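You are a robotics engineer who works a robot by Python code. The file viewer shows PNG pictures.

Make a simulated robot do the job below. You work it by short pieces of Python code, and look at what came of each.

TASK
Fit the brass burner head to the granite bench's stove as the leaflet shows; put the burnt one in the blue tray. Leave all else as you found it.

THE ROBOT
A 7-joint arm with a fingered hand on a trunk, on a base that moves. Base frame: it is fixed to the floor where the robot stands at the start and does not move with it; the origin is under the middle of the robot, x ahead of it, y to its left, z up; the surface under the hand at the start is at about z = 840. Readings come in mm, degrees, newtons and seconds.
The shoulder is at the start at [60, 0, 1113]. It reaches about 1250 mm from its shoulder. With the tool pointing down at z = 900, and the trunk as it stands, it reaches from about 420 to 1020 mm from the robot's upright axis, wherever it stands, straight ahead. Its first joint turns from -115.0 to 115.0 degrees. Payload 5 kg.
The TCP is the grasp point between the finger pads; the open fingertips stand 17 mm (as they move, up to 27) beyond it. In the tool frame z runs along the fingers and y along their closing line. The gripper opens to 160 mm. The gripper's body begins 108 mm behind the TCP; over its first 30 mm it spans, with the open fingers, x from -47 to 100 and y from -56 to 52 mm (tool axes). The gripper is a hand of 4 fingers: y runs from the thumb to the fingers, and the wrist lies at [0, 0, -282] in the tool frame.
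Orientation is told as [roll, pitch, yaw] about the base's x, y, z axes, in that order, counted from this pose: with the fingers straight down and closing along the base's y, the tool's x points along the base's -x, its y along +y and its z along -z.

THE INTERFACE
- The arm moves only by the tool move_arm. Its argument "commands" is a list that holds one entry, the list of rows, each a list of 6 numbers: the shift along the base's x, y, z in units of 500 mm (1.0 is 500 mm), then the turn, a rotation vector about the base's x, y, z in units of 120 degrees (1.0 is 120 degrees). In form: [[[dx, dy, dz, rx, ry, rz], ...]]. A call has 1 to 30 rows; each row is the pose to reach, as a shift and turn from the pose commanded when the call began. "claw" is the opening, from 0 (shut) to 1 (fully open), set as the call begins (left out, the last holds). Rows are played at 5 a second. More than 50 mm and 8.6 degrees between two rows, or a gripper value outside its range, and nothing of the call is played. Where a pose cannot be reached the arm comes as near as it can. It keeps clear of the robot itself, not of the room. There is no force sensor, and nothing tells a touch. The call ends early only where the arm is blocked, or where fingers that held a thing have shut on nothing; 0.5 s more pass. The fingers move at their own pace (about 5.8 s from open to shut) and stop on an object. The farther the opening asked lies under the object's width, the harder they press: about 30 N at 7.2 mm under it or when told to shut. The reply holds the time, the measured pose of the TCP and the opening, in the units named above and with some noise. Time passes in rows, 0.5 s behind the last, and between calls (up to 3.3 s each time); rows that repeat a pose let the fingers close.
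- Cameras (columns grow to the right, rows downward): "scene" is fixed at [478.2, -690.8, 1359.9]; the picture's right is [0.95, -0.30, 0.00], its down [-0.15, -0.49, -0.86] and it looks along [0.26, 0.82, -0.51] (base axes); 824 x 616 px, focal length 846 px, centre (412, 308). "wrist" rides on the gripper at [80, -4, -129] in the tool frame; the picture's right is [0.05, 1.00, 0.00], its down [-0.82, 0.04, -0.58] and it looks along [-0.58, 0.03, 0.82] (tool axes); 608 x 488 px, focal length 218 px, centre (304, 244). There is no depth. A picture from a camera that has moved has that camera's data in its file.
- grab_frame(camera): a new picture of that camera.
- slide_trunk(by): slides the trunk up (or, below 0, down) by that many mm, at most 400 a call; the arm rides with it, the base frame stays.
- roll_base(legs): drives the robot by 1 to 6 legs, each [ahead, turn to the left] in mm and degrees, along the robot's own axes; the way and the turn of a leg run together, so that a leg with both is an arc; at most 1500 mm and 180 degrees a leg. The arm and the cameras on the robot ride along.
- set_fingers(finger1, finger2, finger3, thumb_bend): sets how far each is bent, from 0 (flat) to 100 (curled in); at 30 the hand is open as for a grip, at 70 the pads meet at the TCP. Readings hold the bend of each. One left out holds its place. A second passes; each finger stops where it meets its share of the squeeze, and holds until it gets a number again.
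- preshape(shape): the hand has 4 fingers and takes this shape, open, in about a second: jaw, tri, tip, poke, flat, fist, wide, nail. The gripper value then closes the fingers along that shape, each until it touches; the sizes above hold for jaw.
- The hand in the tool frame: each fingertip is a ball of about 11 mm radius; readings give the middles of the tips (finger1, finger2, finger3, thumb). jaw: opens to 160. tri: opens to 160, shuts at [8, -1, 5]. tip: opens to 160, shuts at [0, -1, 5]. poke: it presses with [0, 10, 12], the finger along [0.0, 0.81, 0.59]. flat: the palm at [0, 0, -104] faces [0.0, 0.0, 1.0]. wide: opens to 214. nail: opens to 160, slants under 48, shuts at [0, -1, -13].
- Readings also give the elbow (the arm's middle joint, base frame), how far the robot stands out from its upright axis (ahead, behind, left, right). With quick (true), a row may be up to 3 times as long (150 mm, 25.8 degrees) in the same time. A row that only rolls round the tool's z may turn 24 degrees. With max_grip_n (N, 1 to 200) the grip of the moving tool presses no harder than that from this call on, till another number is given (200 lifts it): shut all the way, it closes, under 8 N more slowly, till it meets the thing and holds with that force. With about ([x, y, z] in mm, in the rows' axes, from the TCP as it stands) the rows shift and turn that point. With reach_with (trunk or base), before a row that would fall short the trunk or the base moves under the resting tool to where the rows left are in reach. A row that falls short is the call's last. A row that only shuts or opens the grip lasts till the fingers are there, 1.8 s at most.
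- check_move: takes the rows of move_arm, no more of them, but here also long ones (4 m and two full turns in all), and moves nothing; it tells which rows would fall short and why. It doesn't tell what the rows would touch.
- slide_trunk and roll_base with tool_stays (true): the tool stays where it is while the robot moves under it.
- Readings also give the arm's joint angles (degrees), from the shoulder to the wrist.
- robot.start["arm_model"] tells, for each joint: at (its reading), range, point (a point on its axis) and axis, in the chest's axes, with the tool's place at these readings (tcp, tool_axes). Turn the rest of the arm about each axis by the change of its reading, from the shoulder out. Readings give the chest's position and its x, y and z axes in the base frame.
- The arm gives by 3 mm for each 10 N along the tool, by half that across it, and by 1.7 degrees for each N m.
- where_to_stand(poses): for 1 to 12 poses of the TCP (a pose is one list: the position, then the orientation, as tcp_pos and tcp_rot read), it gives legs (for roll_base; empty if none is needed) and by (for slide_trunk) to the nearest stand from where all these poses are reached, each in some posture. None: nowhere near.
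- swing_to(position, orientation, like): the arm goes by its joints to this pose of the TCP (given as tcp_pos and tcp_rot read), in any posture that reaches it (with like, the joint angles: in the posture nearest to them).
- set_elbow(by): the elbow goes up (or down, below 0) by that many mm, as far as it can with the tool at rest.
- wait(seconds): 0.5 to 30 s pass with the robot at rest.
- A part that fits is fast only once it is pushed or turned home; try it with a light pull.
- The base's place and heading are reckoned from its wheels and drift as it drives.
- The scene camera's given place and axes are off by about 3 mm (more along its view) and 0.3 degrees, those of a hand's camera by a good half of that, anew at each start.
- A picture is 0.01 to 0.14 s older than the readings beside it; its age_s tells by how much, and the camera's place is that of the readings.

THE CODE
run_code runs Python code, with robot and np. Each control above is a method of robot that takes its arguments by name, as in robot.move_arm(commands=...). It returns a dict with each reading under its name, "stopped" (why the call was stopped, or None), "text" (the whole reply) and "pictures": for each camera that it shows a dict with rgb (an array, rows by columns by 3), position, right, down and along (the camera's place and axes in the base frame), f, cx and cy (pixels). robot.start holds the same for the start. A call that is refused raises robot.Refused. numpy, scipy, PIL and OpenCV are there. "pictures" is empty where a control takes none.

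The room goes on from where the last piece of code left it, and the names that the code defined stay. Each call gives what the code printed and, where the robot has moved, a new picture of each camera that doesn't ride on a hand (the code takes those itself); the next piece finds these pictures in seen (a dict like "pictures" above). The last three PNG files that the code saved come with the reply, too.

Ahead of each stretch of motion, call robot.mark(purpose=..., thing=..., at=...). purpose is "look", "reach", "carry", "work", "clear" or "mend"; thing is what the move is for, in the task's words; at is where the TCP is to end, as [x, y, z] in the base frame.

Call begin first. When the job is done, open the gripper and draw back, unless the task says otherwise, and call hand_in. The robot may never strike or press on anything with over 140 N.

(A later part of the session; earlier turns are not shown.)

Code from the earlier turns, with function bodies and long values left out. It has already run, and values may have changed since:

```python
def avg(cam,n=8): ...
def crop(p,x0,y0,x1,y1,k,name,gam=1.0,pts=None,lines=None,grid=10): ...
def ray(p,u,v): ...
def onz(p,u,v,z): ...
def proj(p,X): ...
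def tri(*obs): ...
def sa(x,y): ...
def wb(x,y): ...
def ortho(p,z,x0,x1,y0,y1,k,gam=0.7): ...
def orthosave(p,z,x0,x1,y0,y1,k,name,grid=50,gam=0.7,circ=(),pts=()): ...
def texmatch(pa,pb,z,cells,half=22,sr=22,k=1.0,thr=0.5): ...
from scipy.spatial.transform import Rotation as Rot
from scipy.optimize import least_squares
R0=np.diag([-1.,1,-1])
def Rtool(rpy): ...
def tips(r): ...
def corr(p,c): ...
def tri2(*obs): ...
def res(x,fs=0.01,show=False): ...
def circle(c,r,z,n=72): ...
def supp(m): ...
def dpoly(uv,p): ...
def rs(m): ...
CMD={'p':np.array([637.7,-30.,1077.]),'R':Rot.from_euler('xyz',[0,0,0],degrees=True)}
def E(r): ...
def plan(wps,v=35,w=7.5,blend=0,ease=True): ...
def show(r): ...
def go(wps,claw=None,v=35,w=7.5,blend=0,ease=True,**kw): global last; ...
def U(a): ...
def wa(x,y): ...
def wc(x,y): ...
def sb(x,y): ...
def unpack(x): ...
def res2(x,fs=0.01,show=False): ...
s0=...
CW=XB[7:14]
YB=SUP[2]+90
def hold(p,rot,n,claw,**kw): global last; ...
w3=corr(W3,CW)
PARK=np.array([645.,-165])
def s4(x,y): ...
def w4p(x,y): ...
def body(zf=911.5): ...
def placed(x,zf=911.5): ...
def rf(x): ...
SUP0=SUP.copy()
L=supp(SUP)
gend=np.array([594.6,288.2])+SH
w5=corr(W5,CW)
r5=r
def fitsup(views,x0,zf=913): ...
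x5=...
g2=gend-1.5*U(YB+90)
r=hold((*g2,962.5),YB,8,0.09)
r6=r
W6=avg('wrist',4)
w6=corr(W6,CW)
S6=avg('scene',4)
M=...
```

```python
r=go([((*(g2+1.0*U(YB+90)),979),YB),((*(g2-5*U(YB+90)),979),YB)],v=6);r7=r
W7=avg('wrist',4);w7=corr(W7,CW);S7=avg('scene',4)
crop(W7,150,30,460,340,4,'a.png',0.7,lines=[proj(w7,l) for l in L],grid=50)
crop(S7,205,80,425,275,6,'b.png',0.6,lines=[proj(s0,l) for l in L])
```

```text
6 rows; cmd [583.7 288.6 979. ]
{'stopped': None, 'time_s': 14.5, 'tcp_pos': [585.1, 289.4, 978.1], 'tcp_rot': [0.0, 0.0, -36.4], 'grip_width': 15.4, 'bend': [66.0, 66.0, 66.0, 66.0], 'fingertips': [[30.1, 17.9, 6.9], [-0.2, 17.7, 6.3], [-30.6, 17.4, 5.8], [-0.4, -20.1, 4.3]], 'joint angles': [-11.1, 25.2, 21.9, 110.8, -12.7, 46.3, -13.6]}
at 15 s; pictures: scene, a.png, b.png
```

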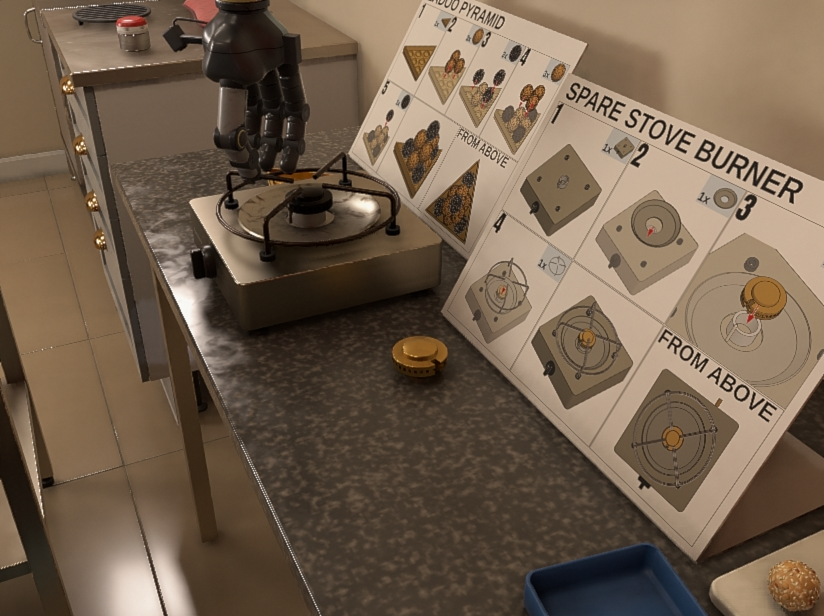

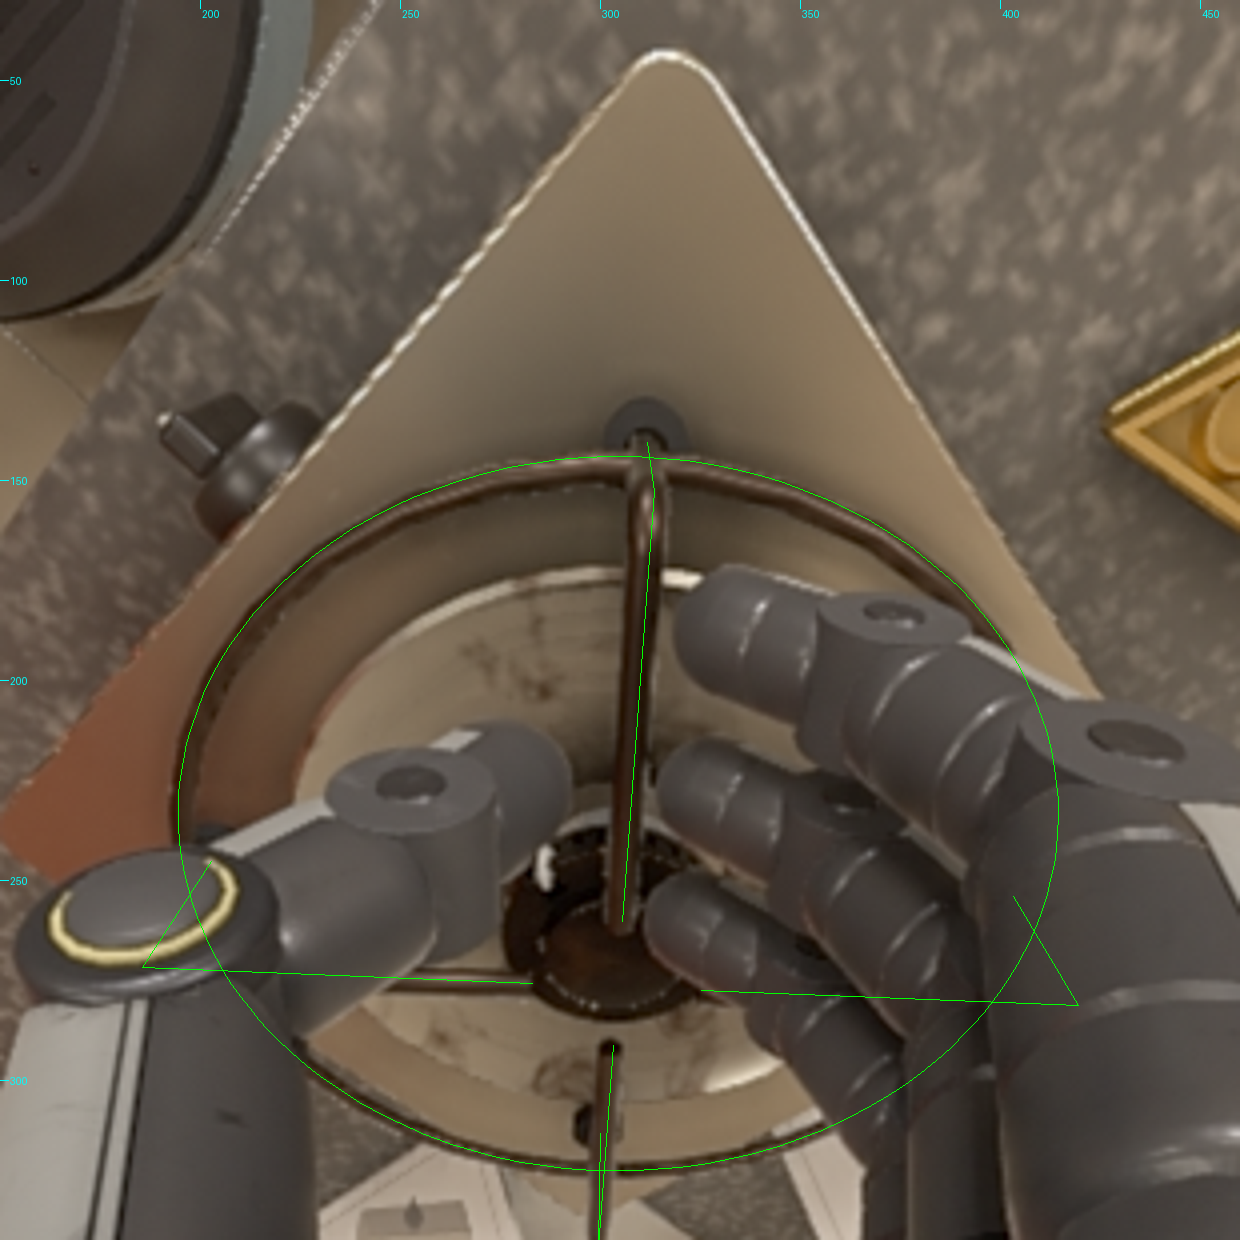

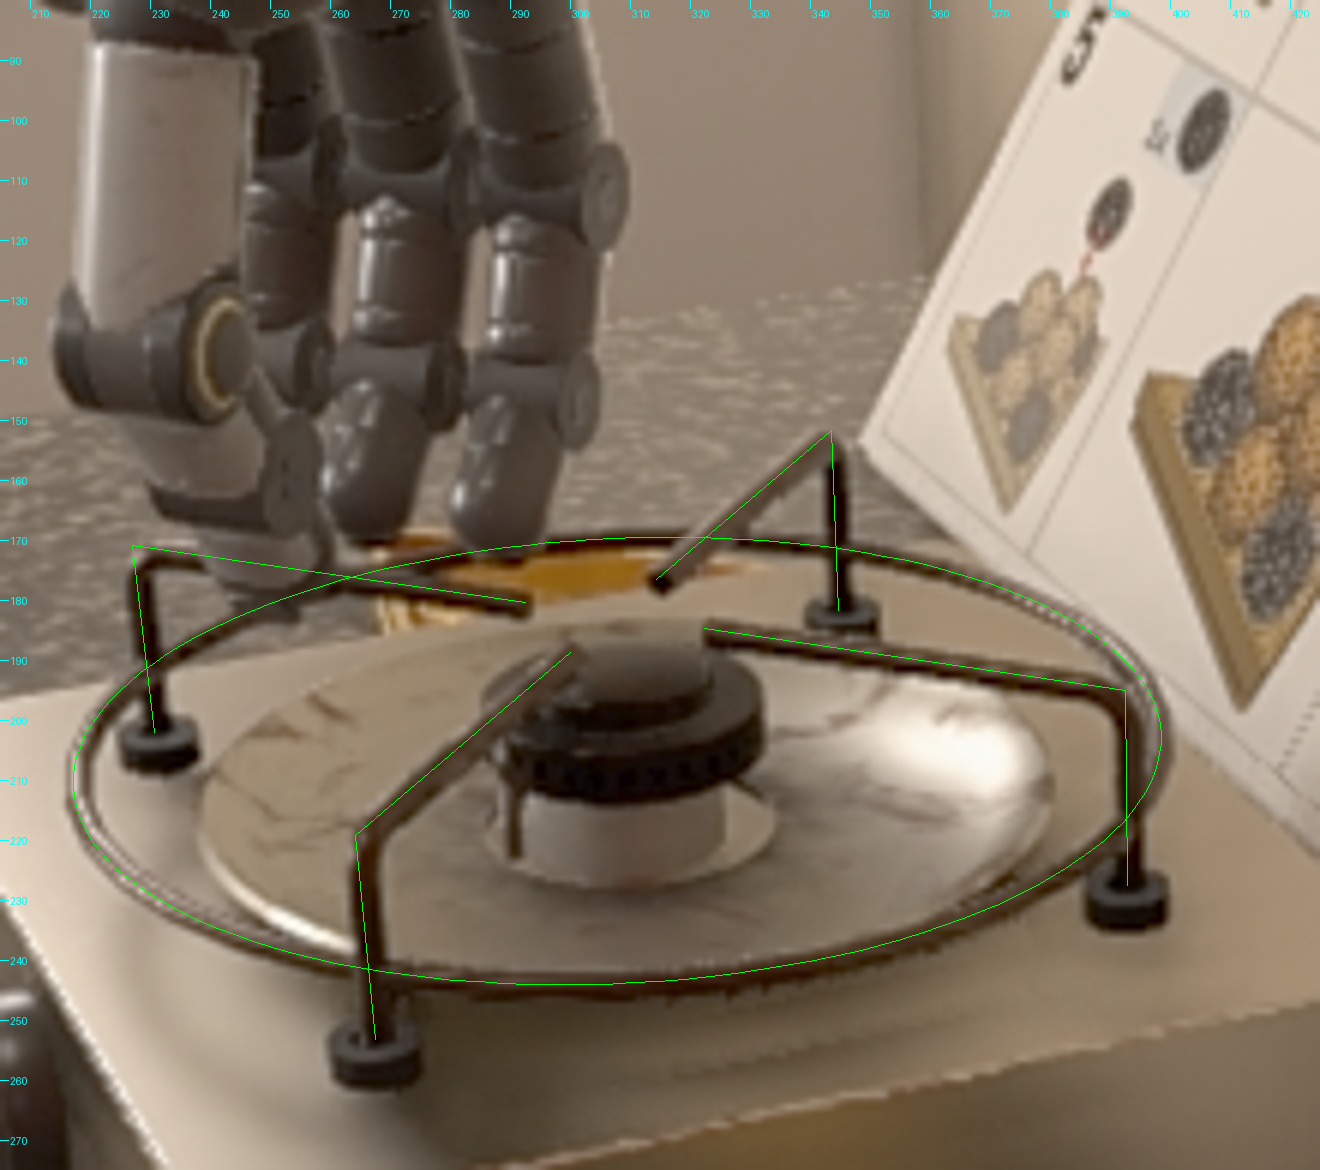

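```python
TILT=3.7
RG=E(YB)*Rot.from_euler('x',TILT,degrees=True)
RT=RG.as_matrix()@R0;print(RT@[0,-70,4.3],RT@[0,69,6.3])
Cs=np.array([638.5,255.0])
def grasp_pos(c,zarm,R):
    # finger balls' middles 13.2 behind the cross arms, 3.5 under them
    RT=R.as_matrix()@R0;y=RT[:2,1]/np.linalg.norm(RT[:2,1])
    return np.array([*(c+13.2*y),zarm-3.3])-RT@[0,68.3,6.3]
G2=grasp_pos(Cs,959.45,RG);print(G2)
robot.mark(purpose='mend',thing='pan support, new grip across its middle',at=list(G2))
r=go([((*CMD['p'][:2],1000),YB),((*G2[:2],1005),RG)],claw=0.85,v=8,blend=1.5)
r=robot.set_fingers(finger2=15);show(r)
W8=avg('wrist',2);w8=corr(W8,CW);S8=avg('scene',2)
crop(W8,0,0,608,488,2,'a.png',0.7,lines=[proj(w8,l) for l in L],grid=50)
crop(S8,205,40,425,275,5,'b.png',0.6)
```

```text
[-41.28255634 -56.00584269  -8.80829874] [41.09632296 55.7531898  -1.83413913]
[605.6502321  210.43447169 958.02931174]
15 rows; cmd [ 605.7  210.4 1005. ]
{'stopped': None, 'time_s': 17.9, 'tcp_pos': [607.1, 209.8, 1004.5], 'tcp_rot': [3.6, 0.4, -36.4], 'grip_width': 135.7, 'bend': [36.0, 36.0, 36.0, 36.0], 'fingertips': [[30.4, 78.8, 6.5], [-0.2, 79.0, 6.4], [-29.9, 78.7, 6.9], [0.3, -82.2, 3.6]], 'joint angles': [-1.2, 20.7, 22.6, 113.9, -8.1, 44.3, -25.8]}
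{'stopped': None, 'time_s': 19.2, 'tcp_pos': [607.1, 210.1, 1004.3], 'tcp_rot': [3.6, 0.4, -36.4], 'grip_width': 147.8, 'bend': [36.0, 20.0, 36.0, 35.0], 'fingertips': [[30.4, 78.8, 6.5], [0.6, 103.1, -0.5], [-29.9, 78.7, 6.9], [0.3, -82.2, 3.6]], 'joint angles': [-1.2, 20.7, 22.5, 113.9, -8.2, 44.3, -25.7]}
at 19 s; pictures: scene, a.png, b.png
```

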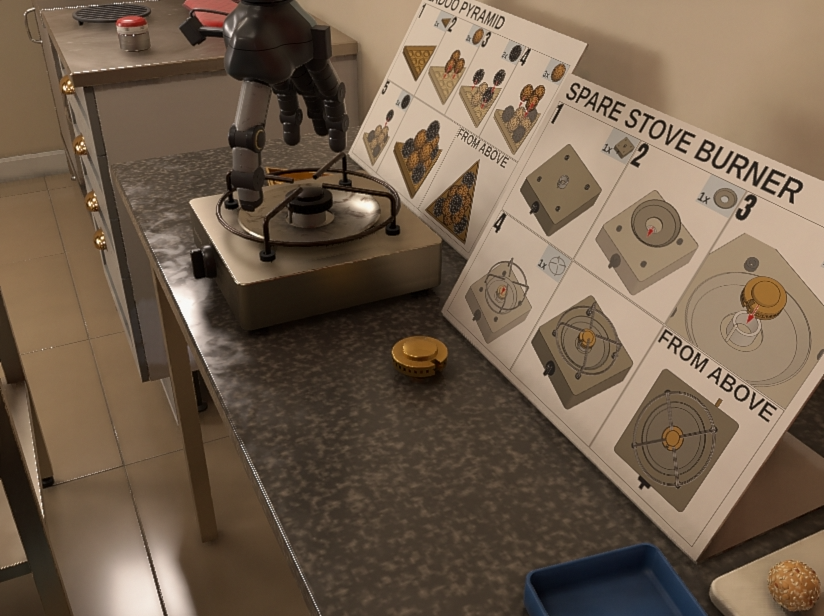

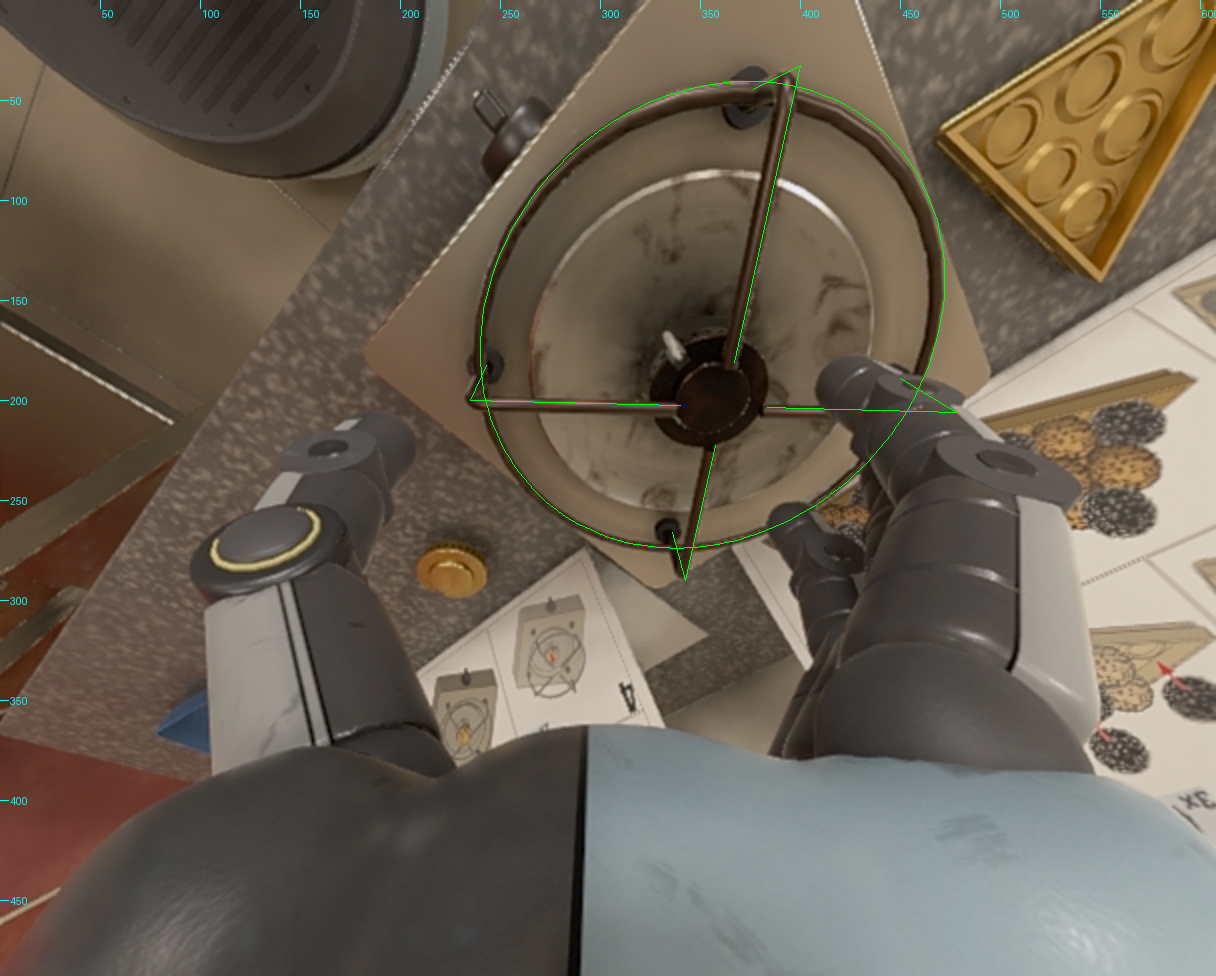

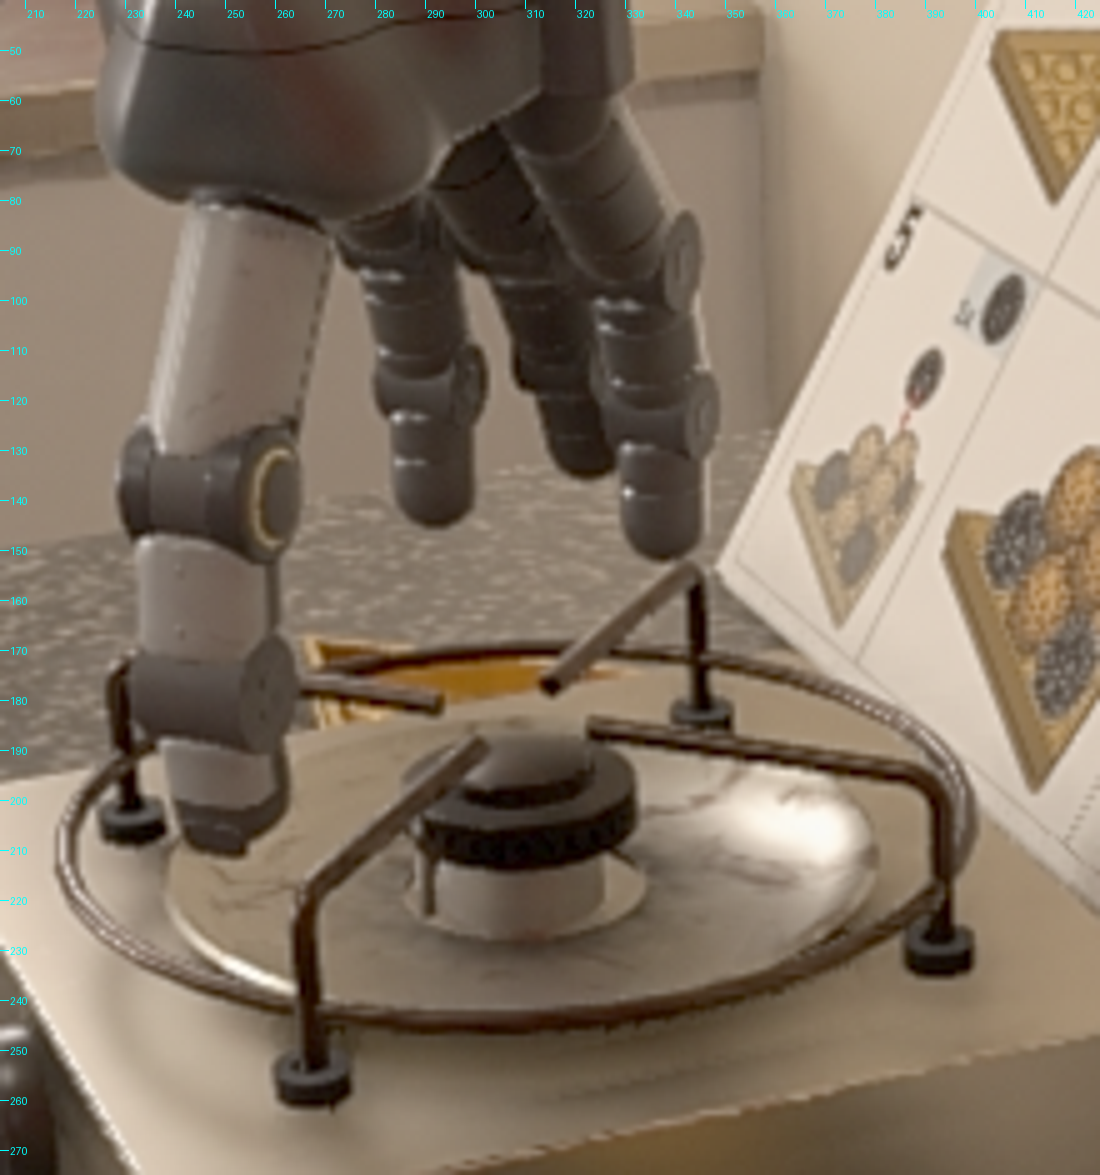

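```python
r=robot.set_fingers(finger2=0);show(r);r8=r
W8=avg('wrist',4);w8=corr(W8,CW)
crop(W8,220,20,500,300,4.5,'a.png',0.6,grid=50)
print(tips(r)-r['tcp_pos']+G2)
```

```text
{'stopped': None, 'time_s': 20.1, 'tcp_pos': [607.1, 210.1, 1004.3], 'tcp_rot': [3.6, 0.4, -36.4], 'grip_width': 147.8, 'bend': [36.0, 0.0, 36.0, 34.0], 'fingertips': [[30.4, 78.8, 6.5], [0.1, 127.4, -17.4], [-29.9, 78.7, 6.9], [0.3, -82.2, 3.6]], 'joint angles': [-1.2, 20.7, 22.5, 113.9, -8.2, 44.3, -25.8]}
[[628.08473979 292.10932646 956.70229877]
 [680.51631695 311.85046187 983.394569  ]
 [676.57205413 256.2686048  955.87584891]
 [556.81093974 144.79898924 949.27734253]]
at 20 s; pictures: scene, a.png
```

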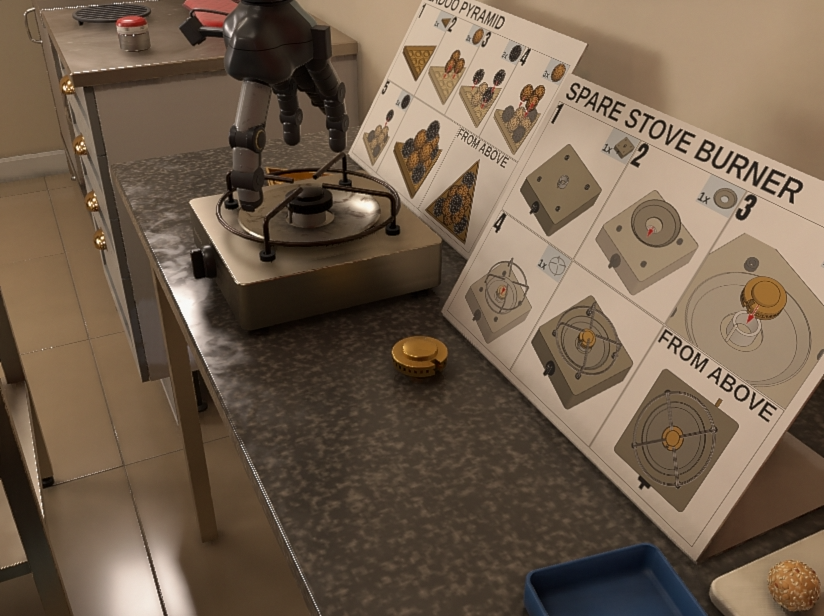

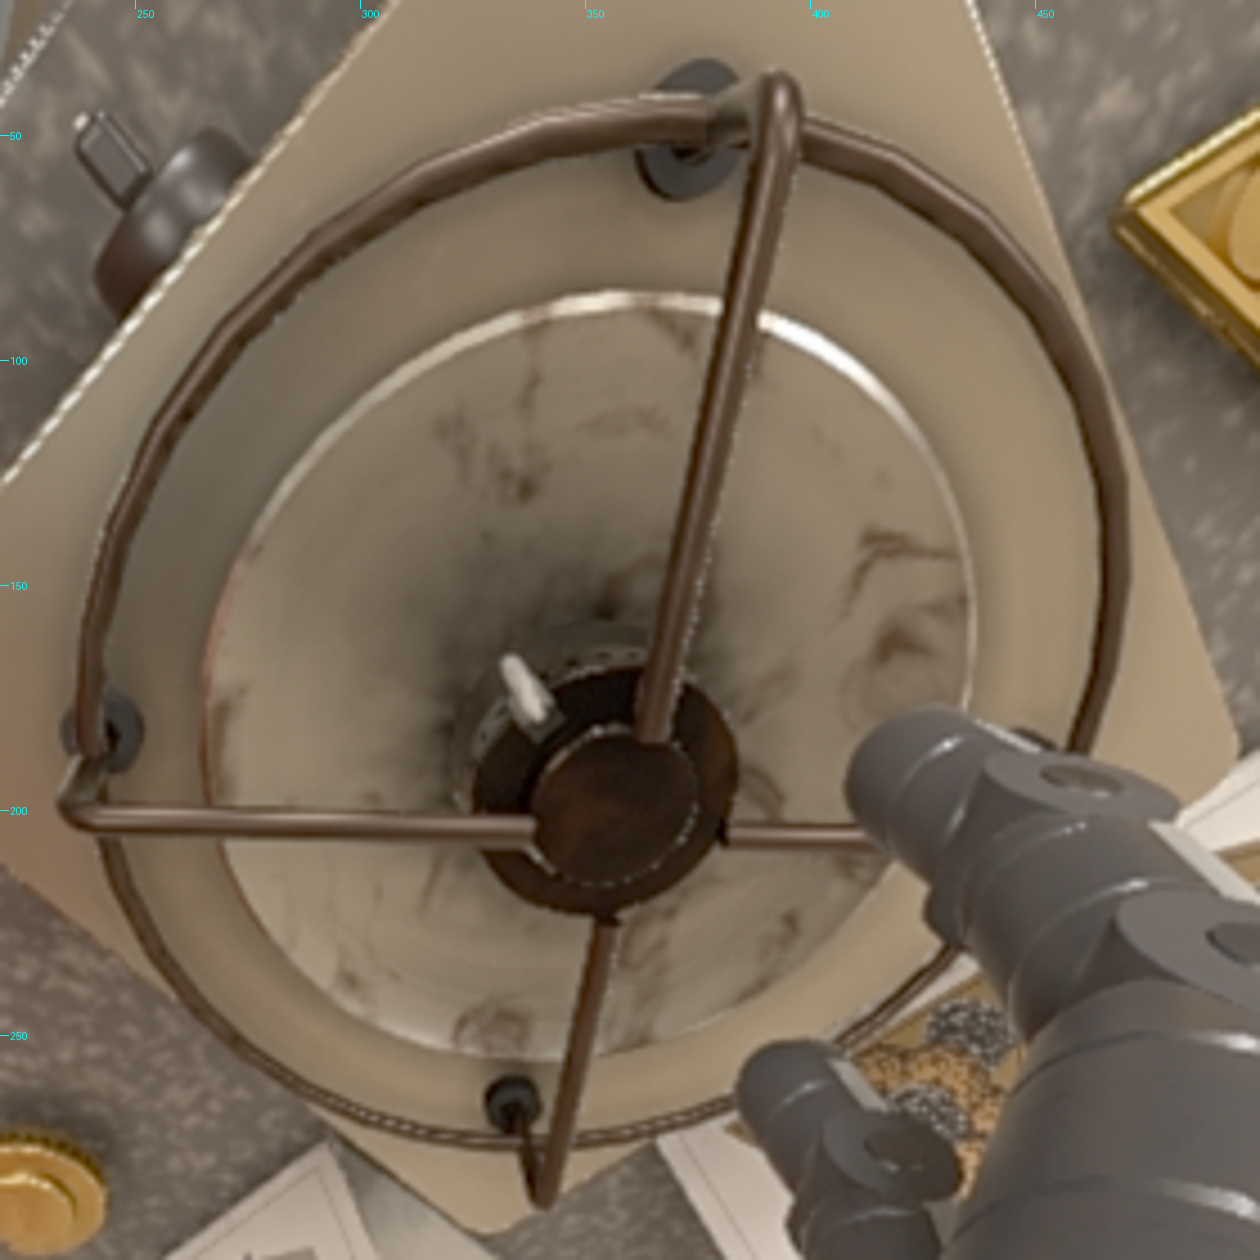

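```python
def w8p(x,y): return np.array([220+x/4.5,20+y/4.5])
def fitsup2(views,x0,zf=913,flat=False):
    def full(x): return np.r_[x[:3],0,0,x[3]] if flat else x
    def rf(x):
        M=placed(full(x),zf);c=M[0][:-1].mean(0);M[0]=c+(M[0]-c)*109.4/110.1;e=[]
        for cam,ob,rr in views:
            for (i,j),q in ob.items(): e+=list(proj(cam,M[i][j])-q)
            for i,qs in rr.items(): e+=[dpoly(proj(cam,M[i]),q) for q in qs]
        return e
    o=least_squares(rf,np.array(x0,float)[[0,1,2,5]] if flat else x0);x=full(o.x);M=placed(x,zf);print('pose',x.round(2),'rms',np.std(o.fun).round(2));return x,M
def pp(f,d): return {k:(f(*v) if isinstance(k,tuple) else [f(*q) for q in v]) for k,v in d.items()}
V8=(w8,pp(w8p,{(1,2):(536,832),(2,2):(652,736),(3,2):(724,835),(4,2):(606,919)}),pp(w8p,{0:[(90,680),(104,570),(190,385),(370,210),(480,158),(620,120),(850,150),(1010,260),(1075,375),(1114,540),(1096,700),(900,1008),(680,1120),(440,1134),(250,1055),(130,915)],1:[(130,820),(320,826)],2:[(767,190),(730,370),(690,560)],4:[(580,1040),(550,1170)]}))
V7=(s0,pp(s4,{(1,2):(577,658),(2,2):(529,606),(3,2):(659,583),(4,2):(707,634)}),pp(s4,{0:[(78,785),(130,870),(260,950),(500,986),(750,980),(950,938),(1070,878),(1160,715),(1050,600),(680,541)],1:[(367,900),(371,1000)],2:[(146,630)],3:[(835,500),(838,570)],4:[(1127,780),(900,661)]}))
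x8,M=fitsup2([V8],[638,255,959,0,0,0],flat=True)
fitsup2([V8],[638,255,959,0,0,0])
x8b,_=fitsup2([V8,V7],[638,255,959,0,0,0],flat=True)
print([onz(w8,*w8p(*q),917.2).round(1) for q in [(102,733),(692,130),(511,1106)]])
```

```text
pose [638.61 252.83 958.8    0.     0.    -0.25] rms 0.57
pose [638.64 252.88 958.8   -0.07   0.09  -0.24] rms 0.57
pose [638.48 252.81 959.22   0.     0.    -0.15] rms 0.65
[array([572.3, 166.3, 917.2]), array([550.3, 318.1, 917.2]), array([723.4, 187.8, 917.2])]
at 20 s; pictures: none, as the robot has not moved
```

```python
G2=grasp_pos(np.array([638.5,253.0]),959.2,RG)+[-0.8,0.3,1.0]
r=go([(G2,RG)],v=14);r9=r
W9=avg('wrist',4);w9=corr(W9,CW);S9=avg('scene',4)
crop(W9,140,20,520,340,3.5,'a.png',0.6,lines=[proj(w9,l) for l in M],grid=50)
crop(S9,205,80,425,275,6,'b.png',0.6)
def intool(X,r): return (np.array(X)-r['tcp_pos'])@Rtool(r['tcp_rot'])
print([intool(m[1:],r).round(1) for m in M[1:]])
```

```text
6 rows; cmd [604.9 208.7 958.8]
{'stopped': None, 'time_s': 21.7, 'tcp_pos': [605.8, 210.1, 955.6], 'tcp_rot': [3.7, -0.1, -36.3], 'grip_width': 147.8, 'bend': [36.0, 0.0, 36.0, 34.0], 'fingertips': [[30.4, 78.8, 6.5], [0.7, 126.7, -17.5], [-29.9, 78.7, 6.9], [0.3, -82.2, 3.6]], 'joint angles': [-2.7, 24.2, 21.0, 116.0, -10.6, 38.6, -23.8]}
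[array([[ -0.5, -55.9,  -6.8],
       [ -1. ,  34.1,  -1. ]]), array([[108.9,  54.6,   0.1],
       [ 18.7,  54.1,   0.3]]), array([[ -1.8, 163.8,   7.4],
       [ -1.3,  73.8,   1.6]]), array([[-111.2,   53.3,    0.4],
       [ -21. ,   53.8,    0.3]])]
at 22 s; pictures: scene, a.png, b.png
```

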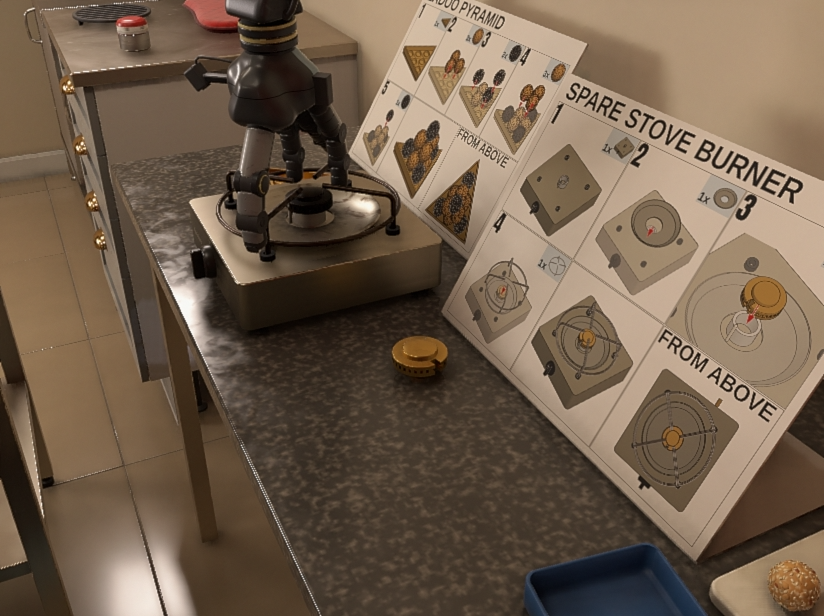

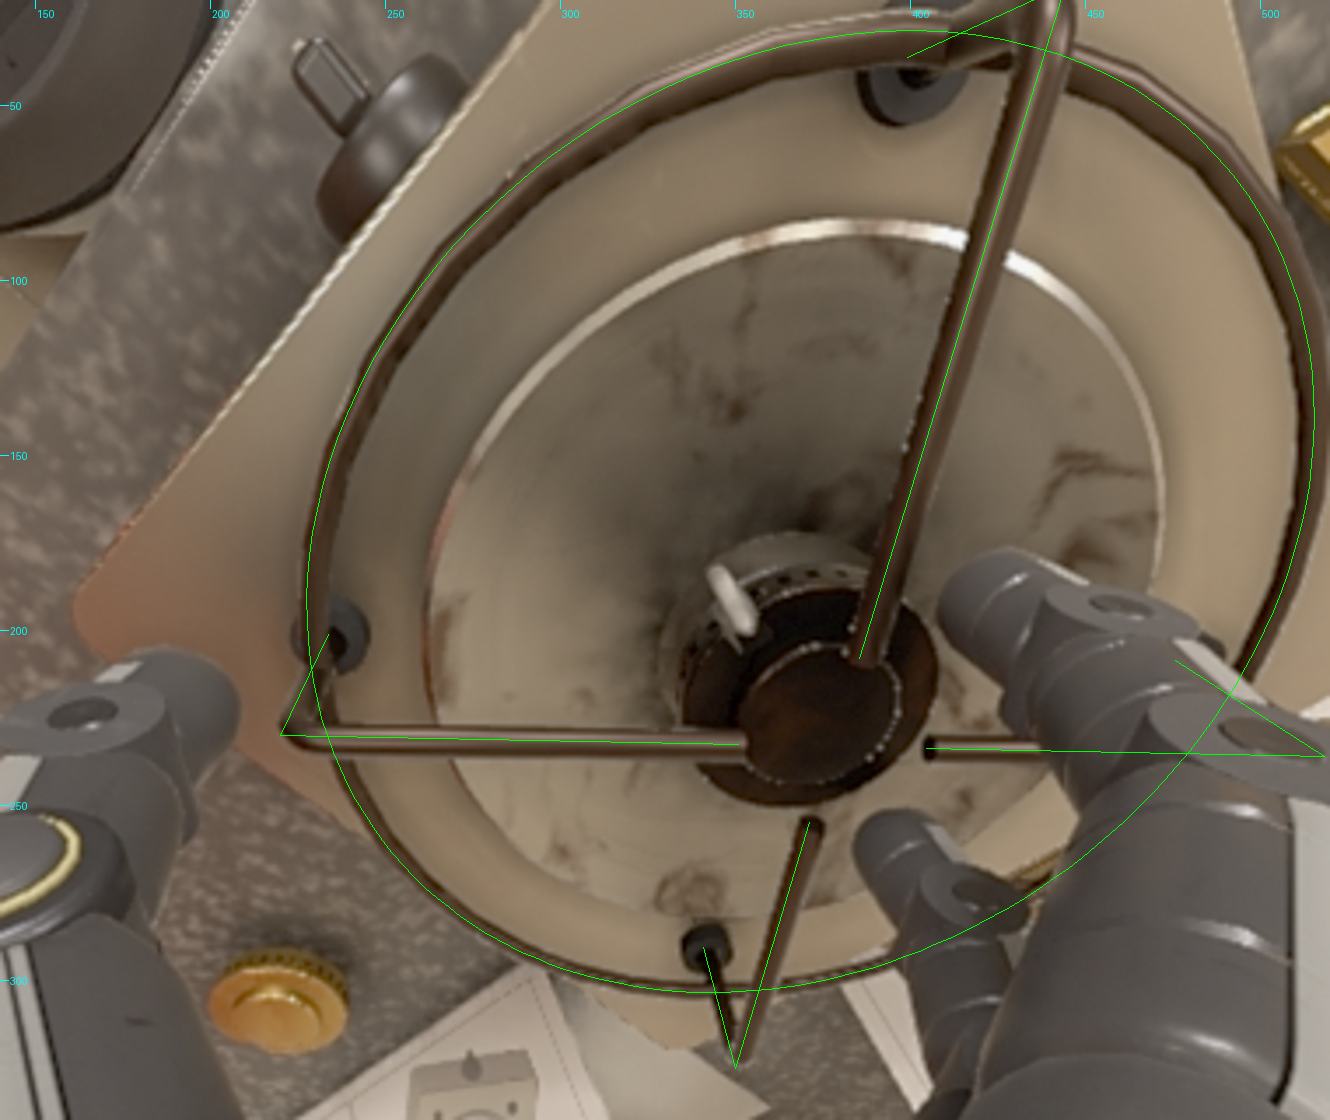

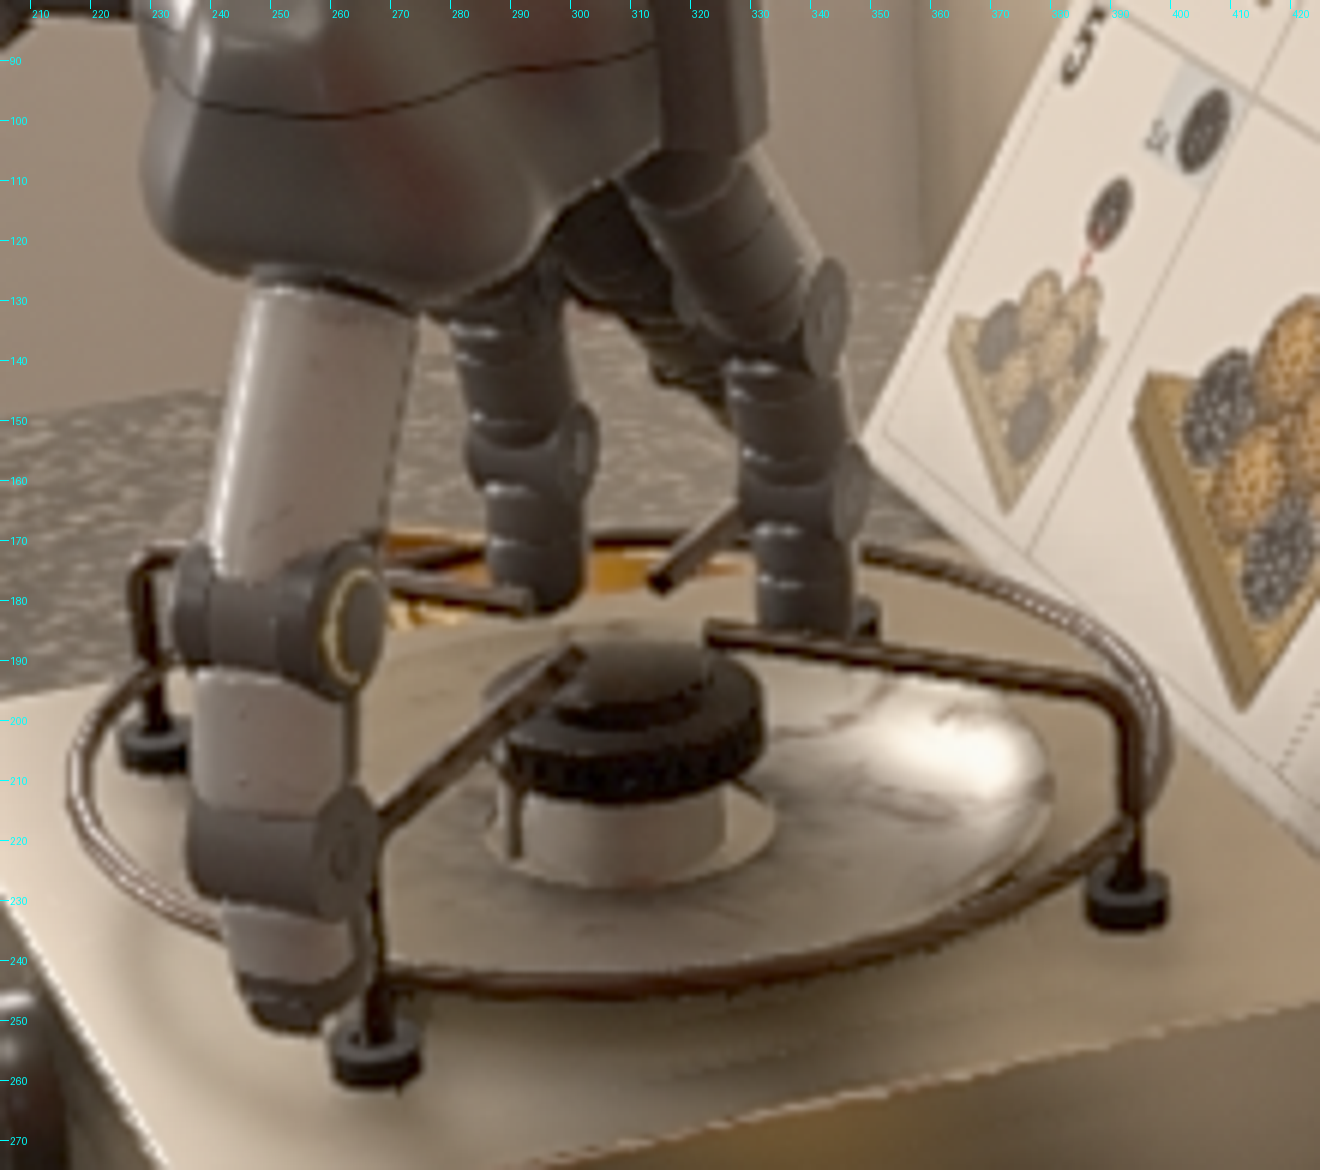

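```python
G2=G2+[*(1.0*U(YB)),1.3]
r=go([(G2,RG)],ease=False)
r=robot.set_fingers(finger1=52,finger3=52,thumb_bend=52);show(r);r10=r
W10=avg('wrist',4);w10=corr(W10,CW);S10=avg('scene',4)
crop(W10,140,20,520,340,3.5,'a.png',0.6,lines=[proj(w10,l) for l in M],grid=50)
crop(S10,205,80,425,275,6,'b.png',0.6)
print([intool(m[1:],r).round(1) for m in M[1:]])
```

```text
1 rows; cmd [605.7 208.1 960.1]
{'stopped': None, 'time_s': 22.2, 'tcp_pos': [606.5, 210.4, 960.4], 'tcp_rot': [3.7, -0.2, -36.3], 'grip_width': 147.8, 'bend': [36.0, 0.0, 36.0, 34.0], 'fingertips': [[30.4, 78.8, 6.5], [0.7, 126.7, -17.5], [-29.9, 78.7, 6.9], [0.3, -82.2, 3.6]], 'joint angles': [-2.5, 24.0, 21.0, 115.9, -10.5, 38.8, -24.1]}
{'stopped': None, 'time_s': 23.4, 'tcp_pos': [607.0, 210.4, 959.3], 'tcp_rot': [3.4, -0.2, -36.2], 'grip_width': 121.9, 'bend': [44.0, 0.0, 44.0, 36.0], 'fingertips': [[29.5, 61.8, 8.8], [0.7, 126.7, -17.5], [-29.8, 62.0, 9.8], [0.1, -70.9, 7.0]], 'joint angles': [-2.8, 24.2, 20.9, 115.5, -10.7, 39.3, -23.8]}
[array([[  0.4, -57.1,  -2.9],
       [ -0.3,  32.9,   2.5]]), array([[109.7,  53.7,   3.3],
       [ 19.4,  52.9,   3.6]]), array([[ -1.3, 162.7,  10.2],
       [ -0.6,  72.6,   4.8]]), array([[-110.5,   51.9,    4. ],
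       [ -20.3,   52.6,    3.7]])]
at 23 s; pictures: scene, a.png, b.png
```

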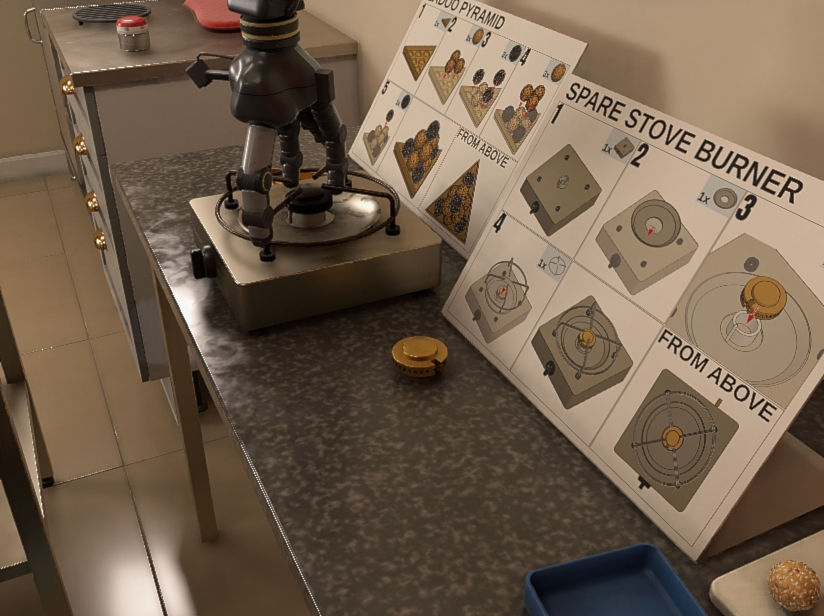

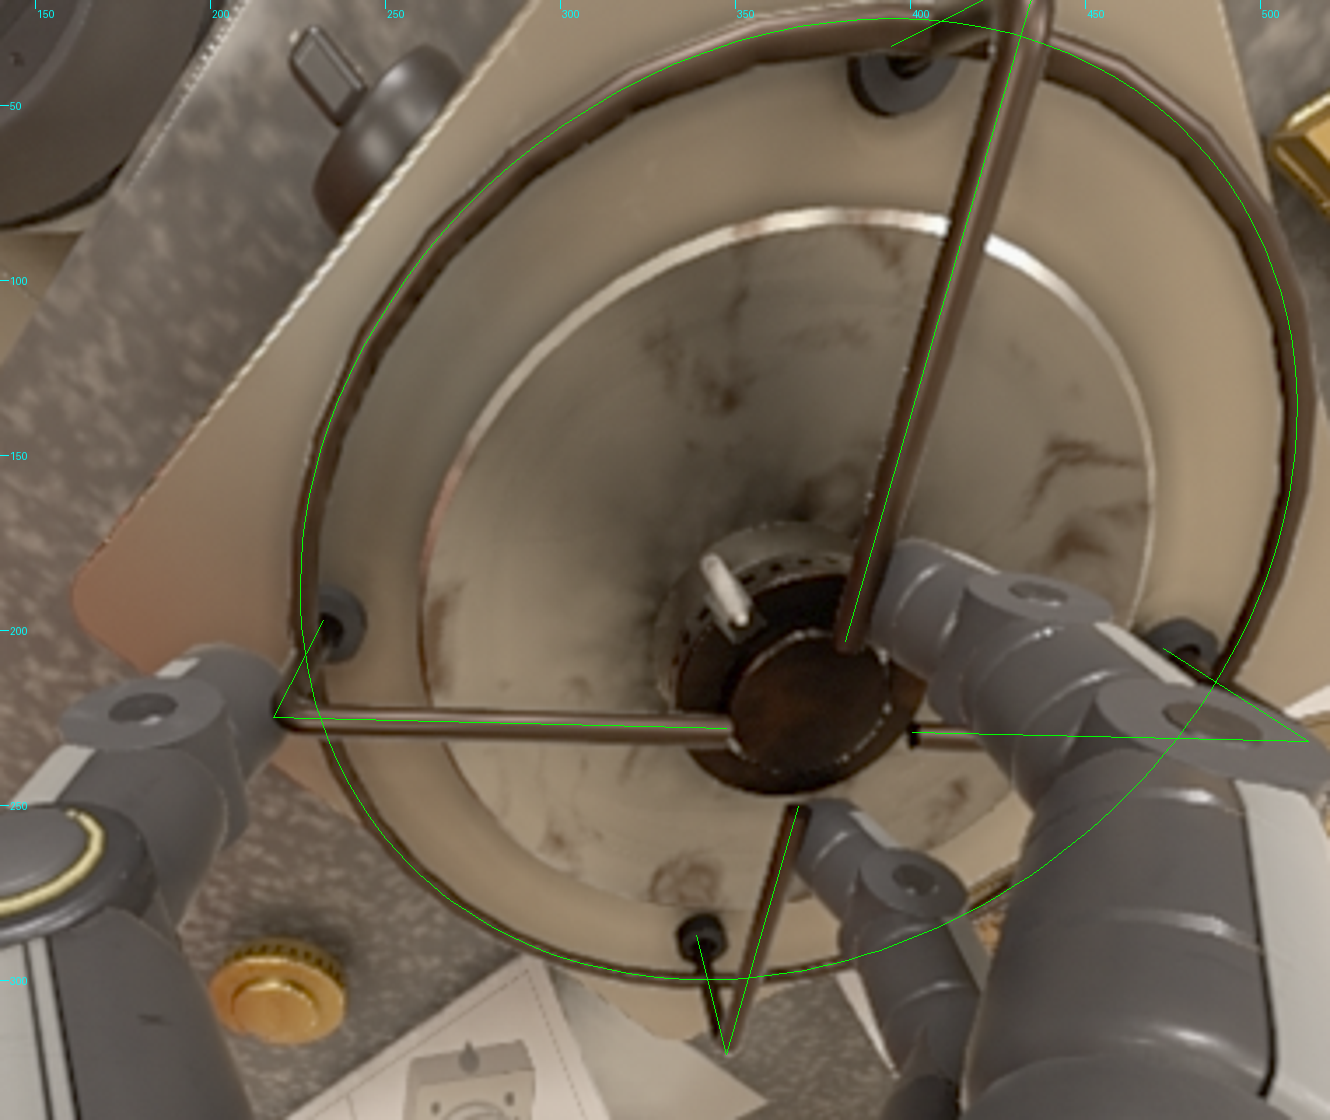

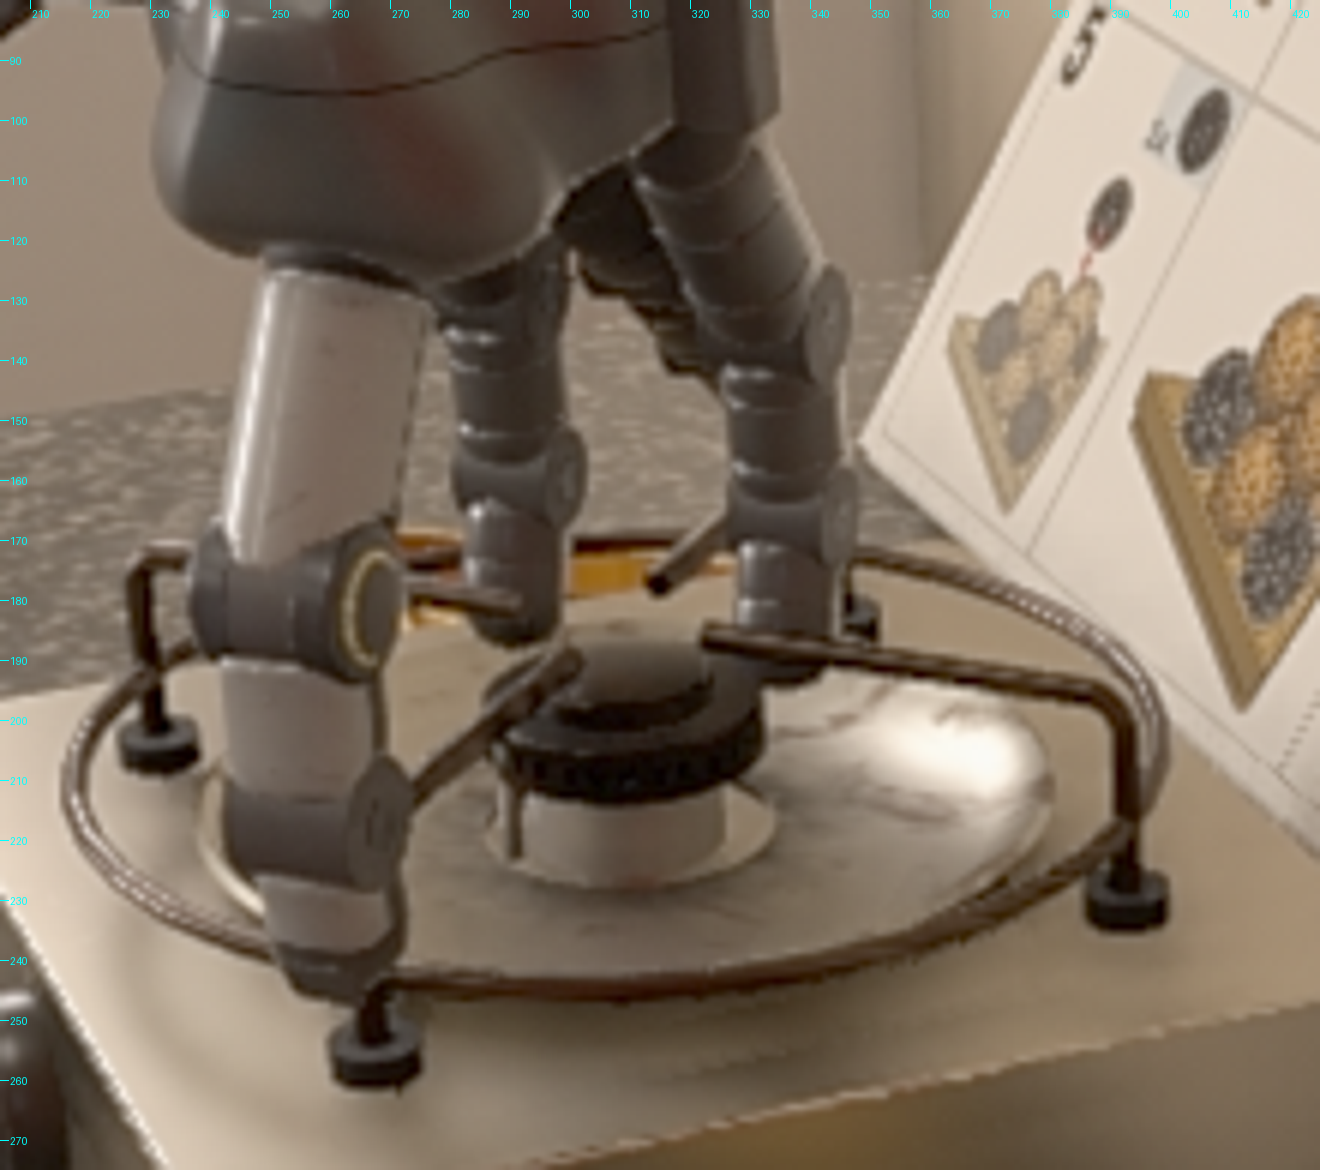

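```python
GP=G2[:2]+PARK-[638.5,253]
robot.mark(purpose='carry',thing='pan support, aside onto the bench',at=[*GP,890])
r=go([(G2+[0.5,0.8,18],RG)],v=6);r11=r
W11=avg('wrist',4);w11=corr(W11,CW);S11=avg('scene',4)
def moved(X,ra,rb): return intool(X,ra)@Rtool(rb['tcp_rot']).T+rb['tcp_pos']
crop(W11,140,0,520,340,3.5,'a.png',0.6,lines=[proj(w11,moved(l,r10,r)) for l in M],grid=50)
crop(S11,205,80,425,275,6,'b.png',0.6,lines=[proj(s0,moved(l,r10,r)) for l in M])
```

```text
6 rows; cmd [606.2 208.9 978.1]
{'stopped': None, 'time_s': 25.0, 'tcp_pos': [608.3, 209.2, 976.2], 'tcp_rot': [3.5, 0.1, -36.3], 'grip_width': 121.8, 'bend': [44.0, 0.0, 44.0, 36.0], 'fingertips': [[29.4, 62.9, 9.0], [0.7, 126.7, -17.5], [-29.8, 62.0, 9.8], [-0.1, -69.6, 6.9]], 'joint angles': [-2.0, 22.7, 21.6, 115.0, -9.6, 41.1, -24.8]}
at 25 s; pictures: scene, a.png, b.png
```

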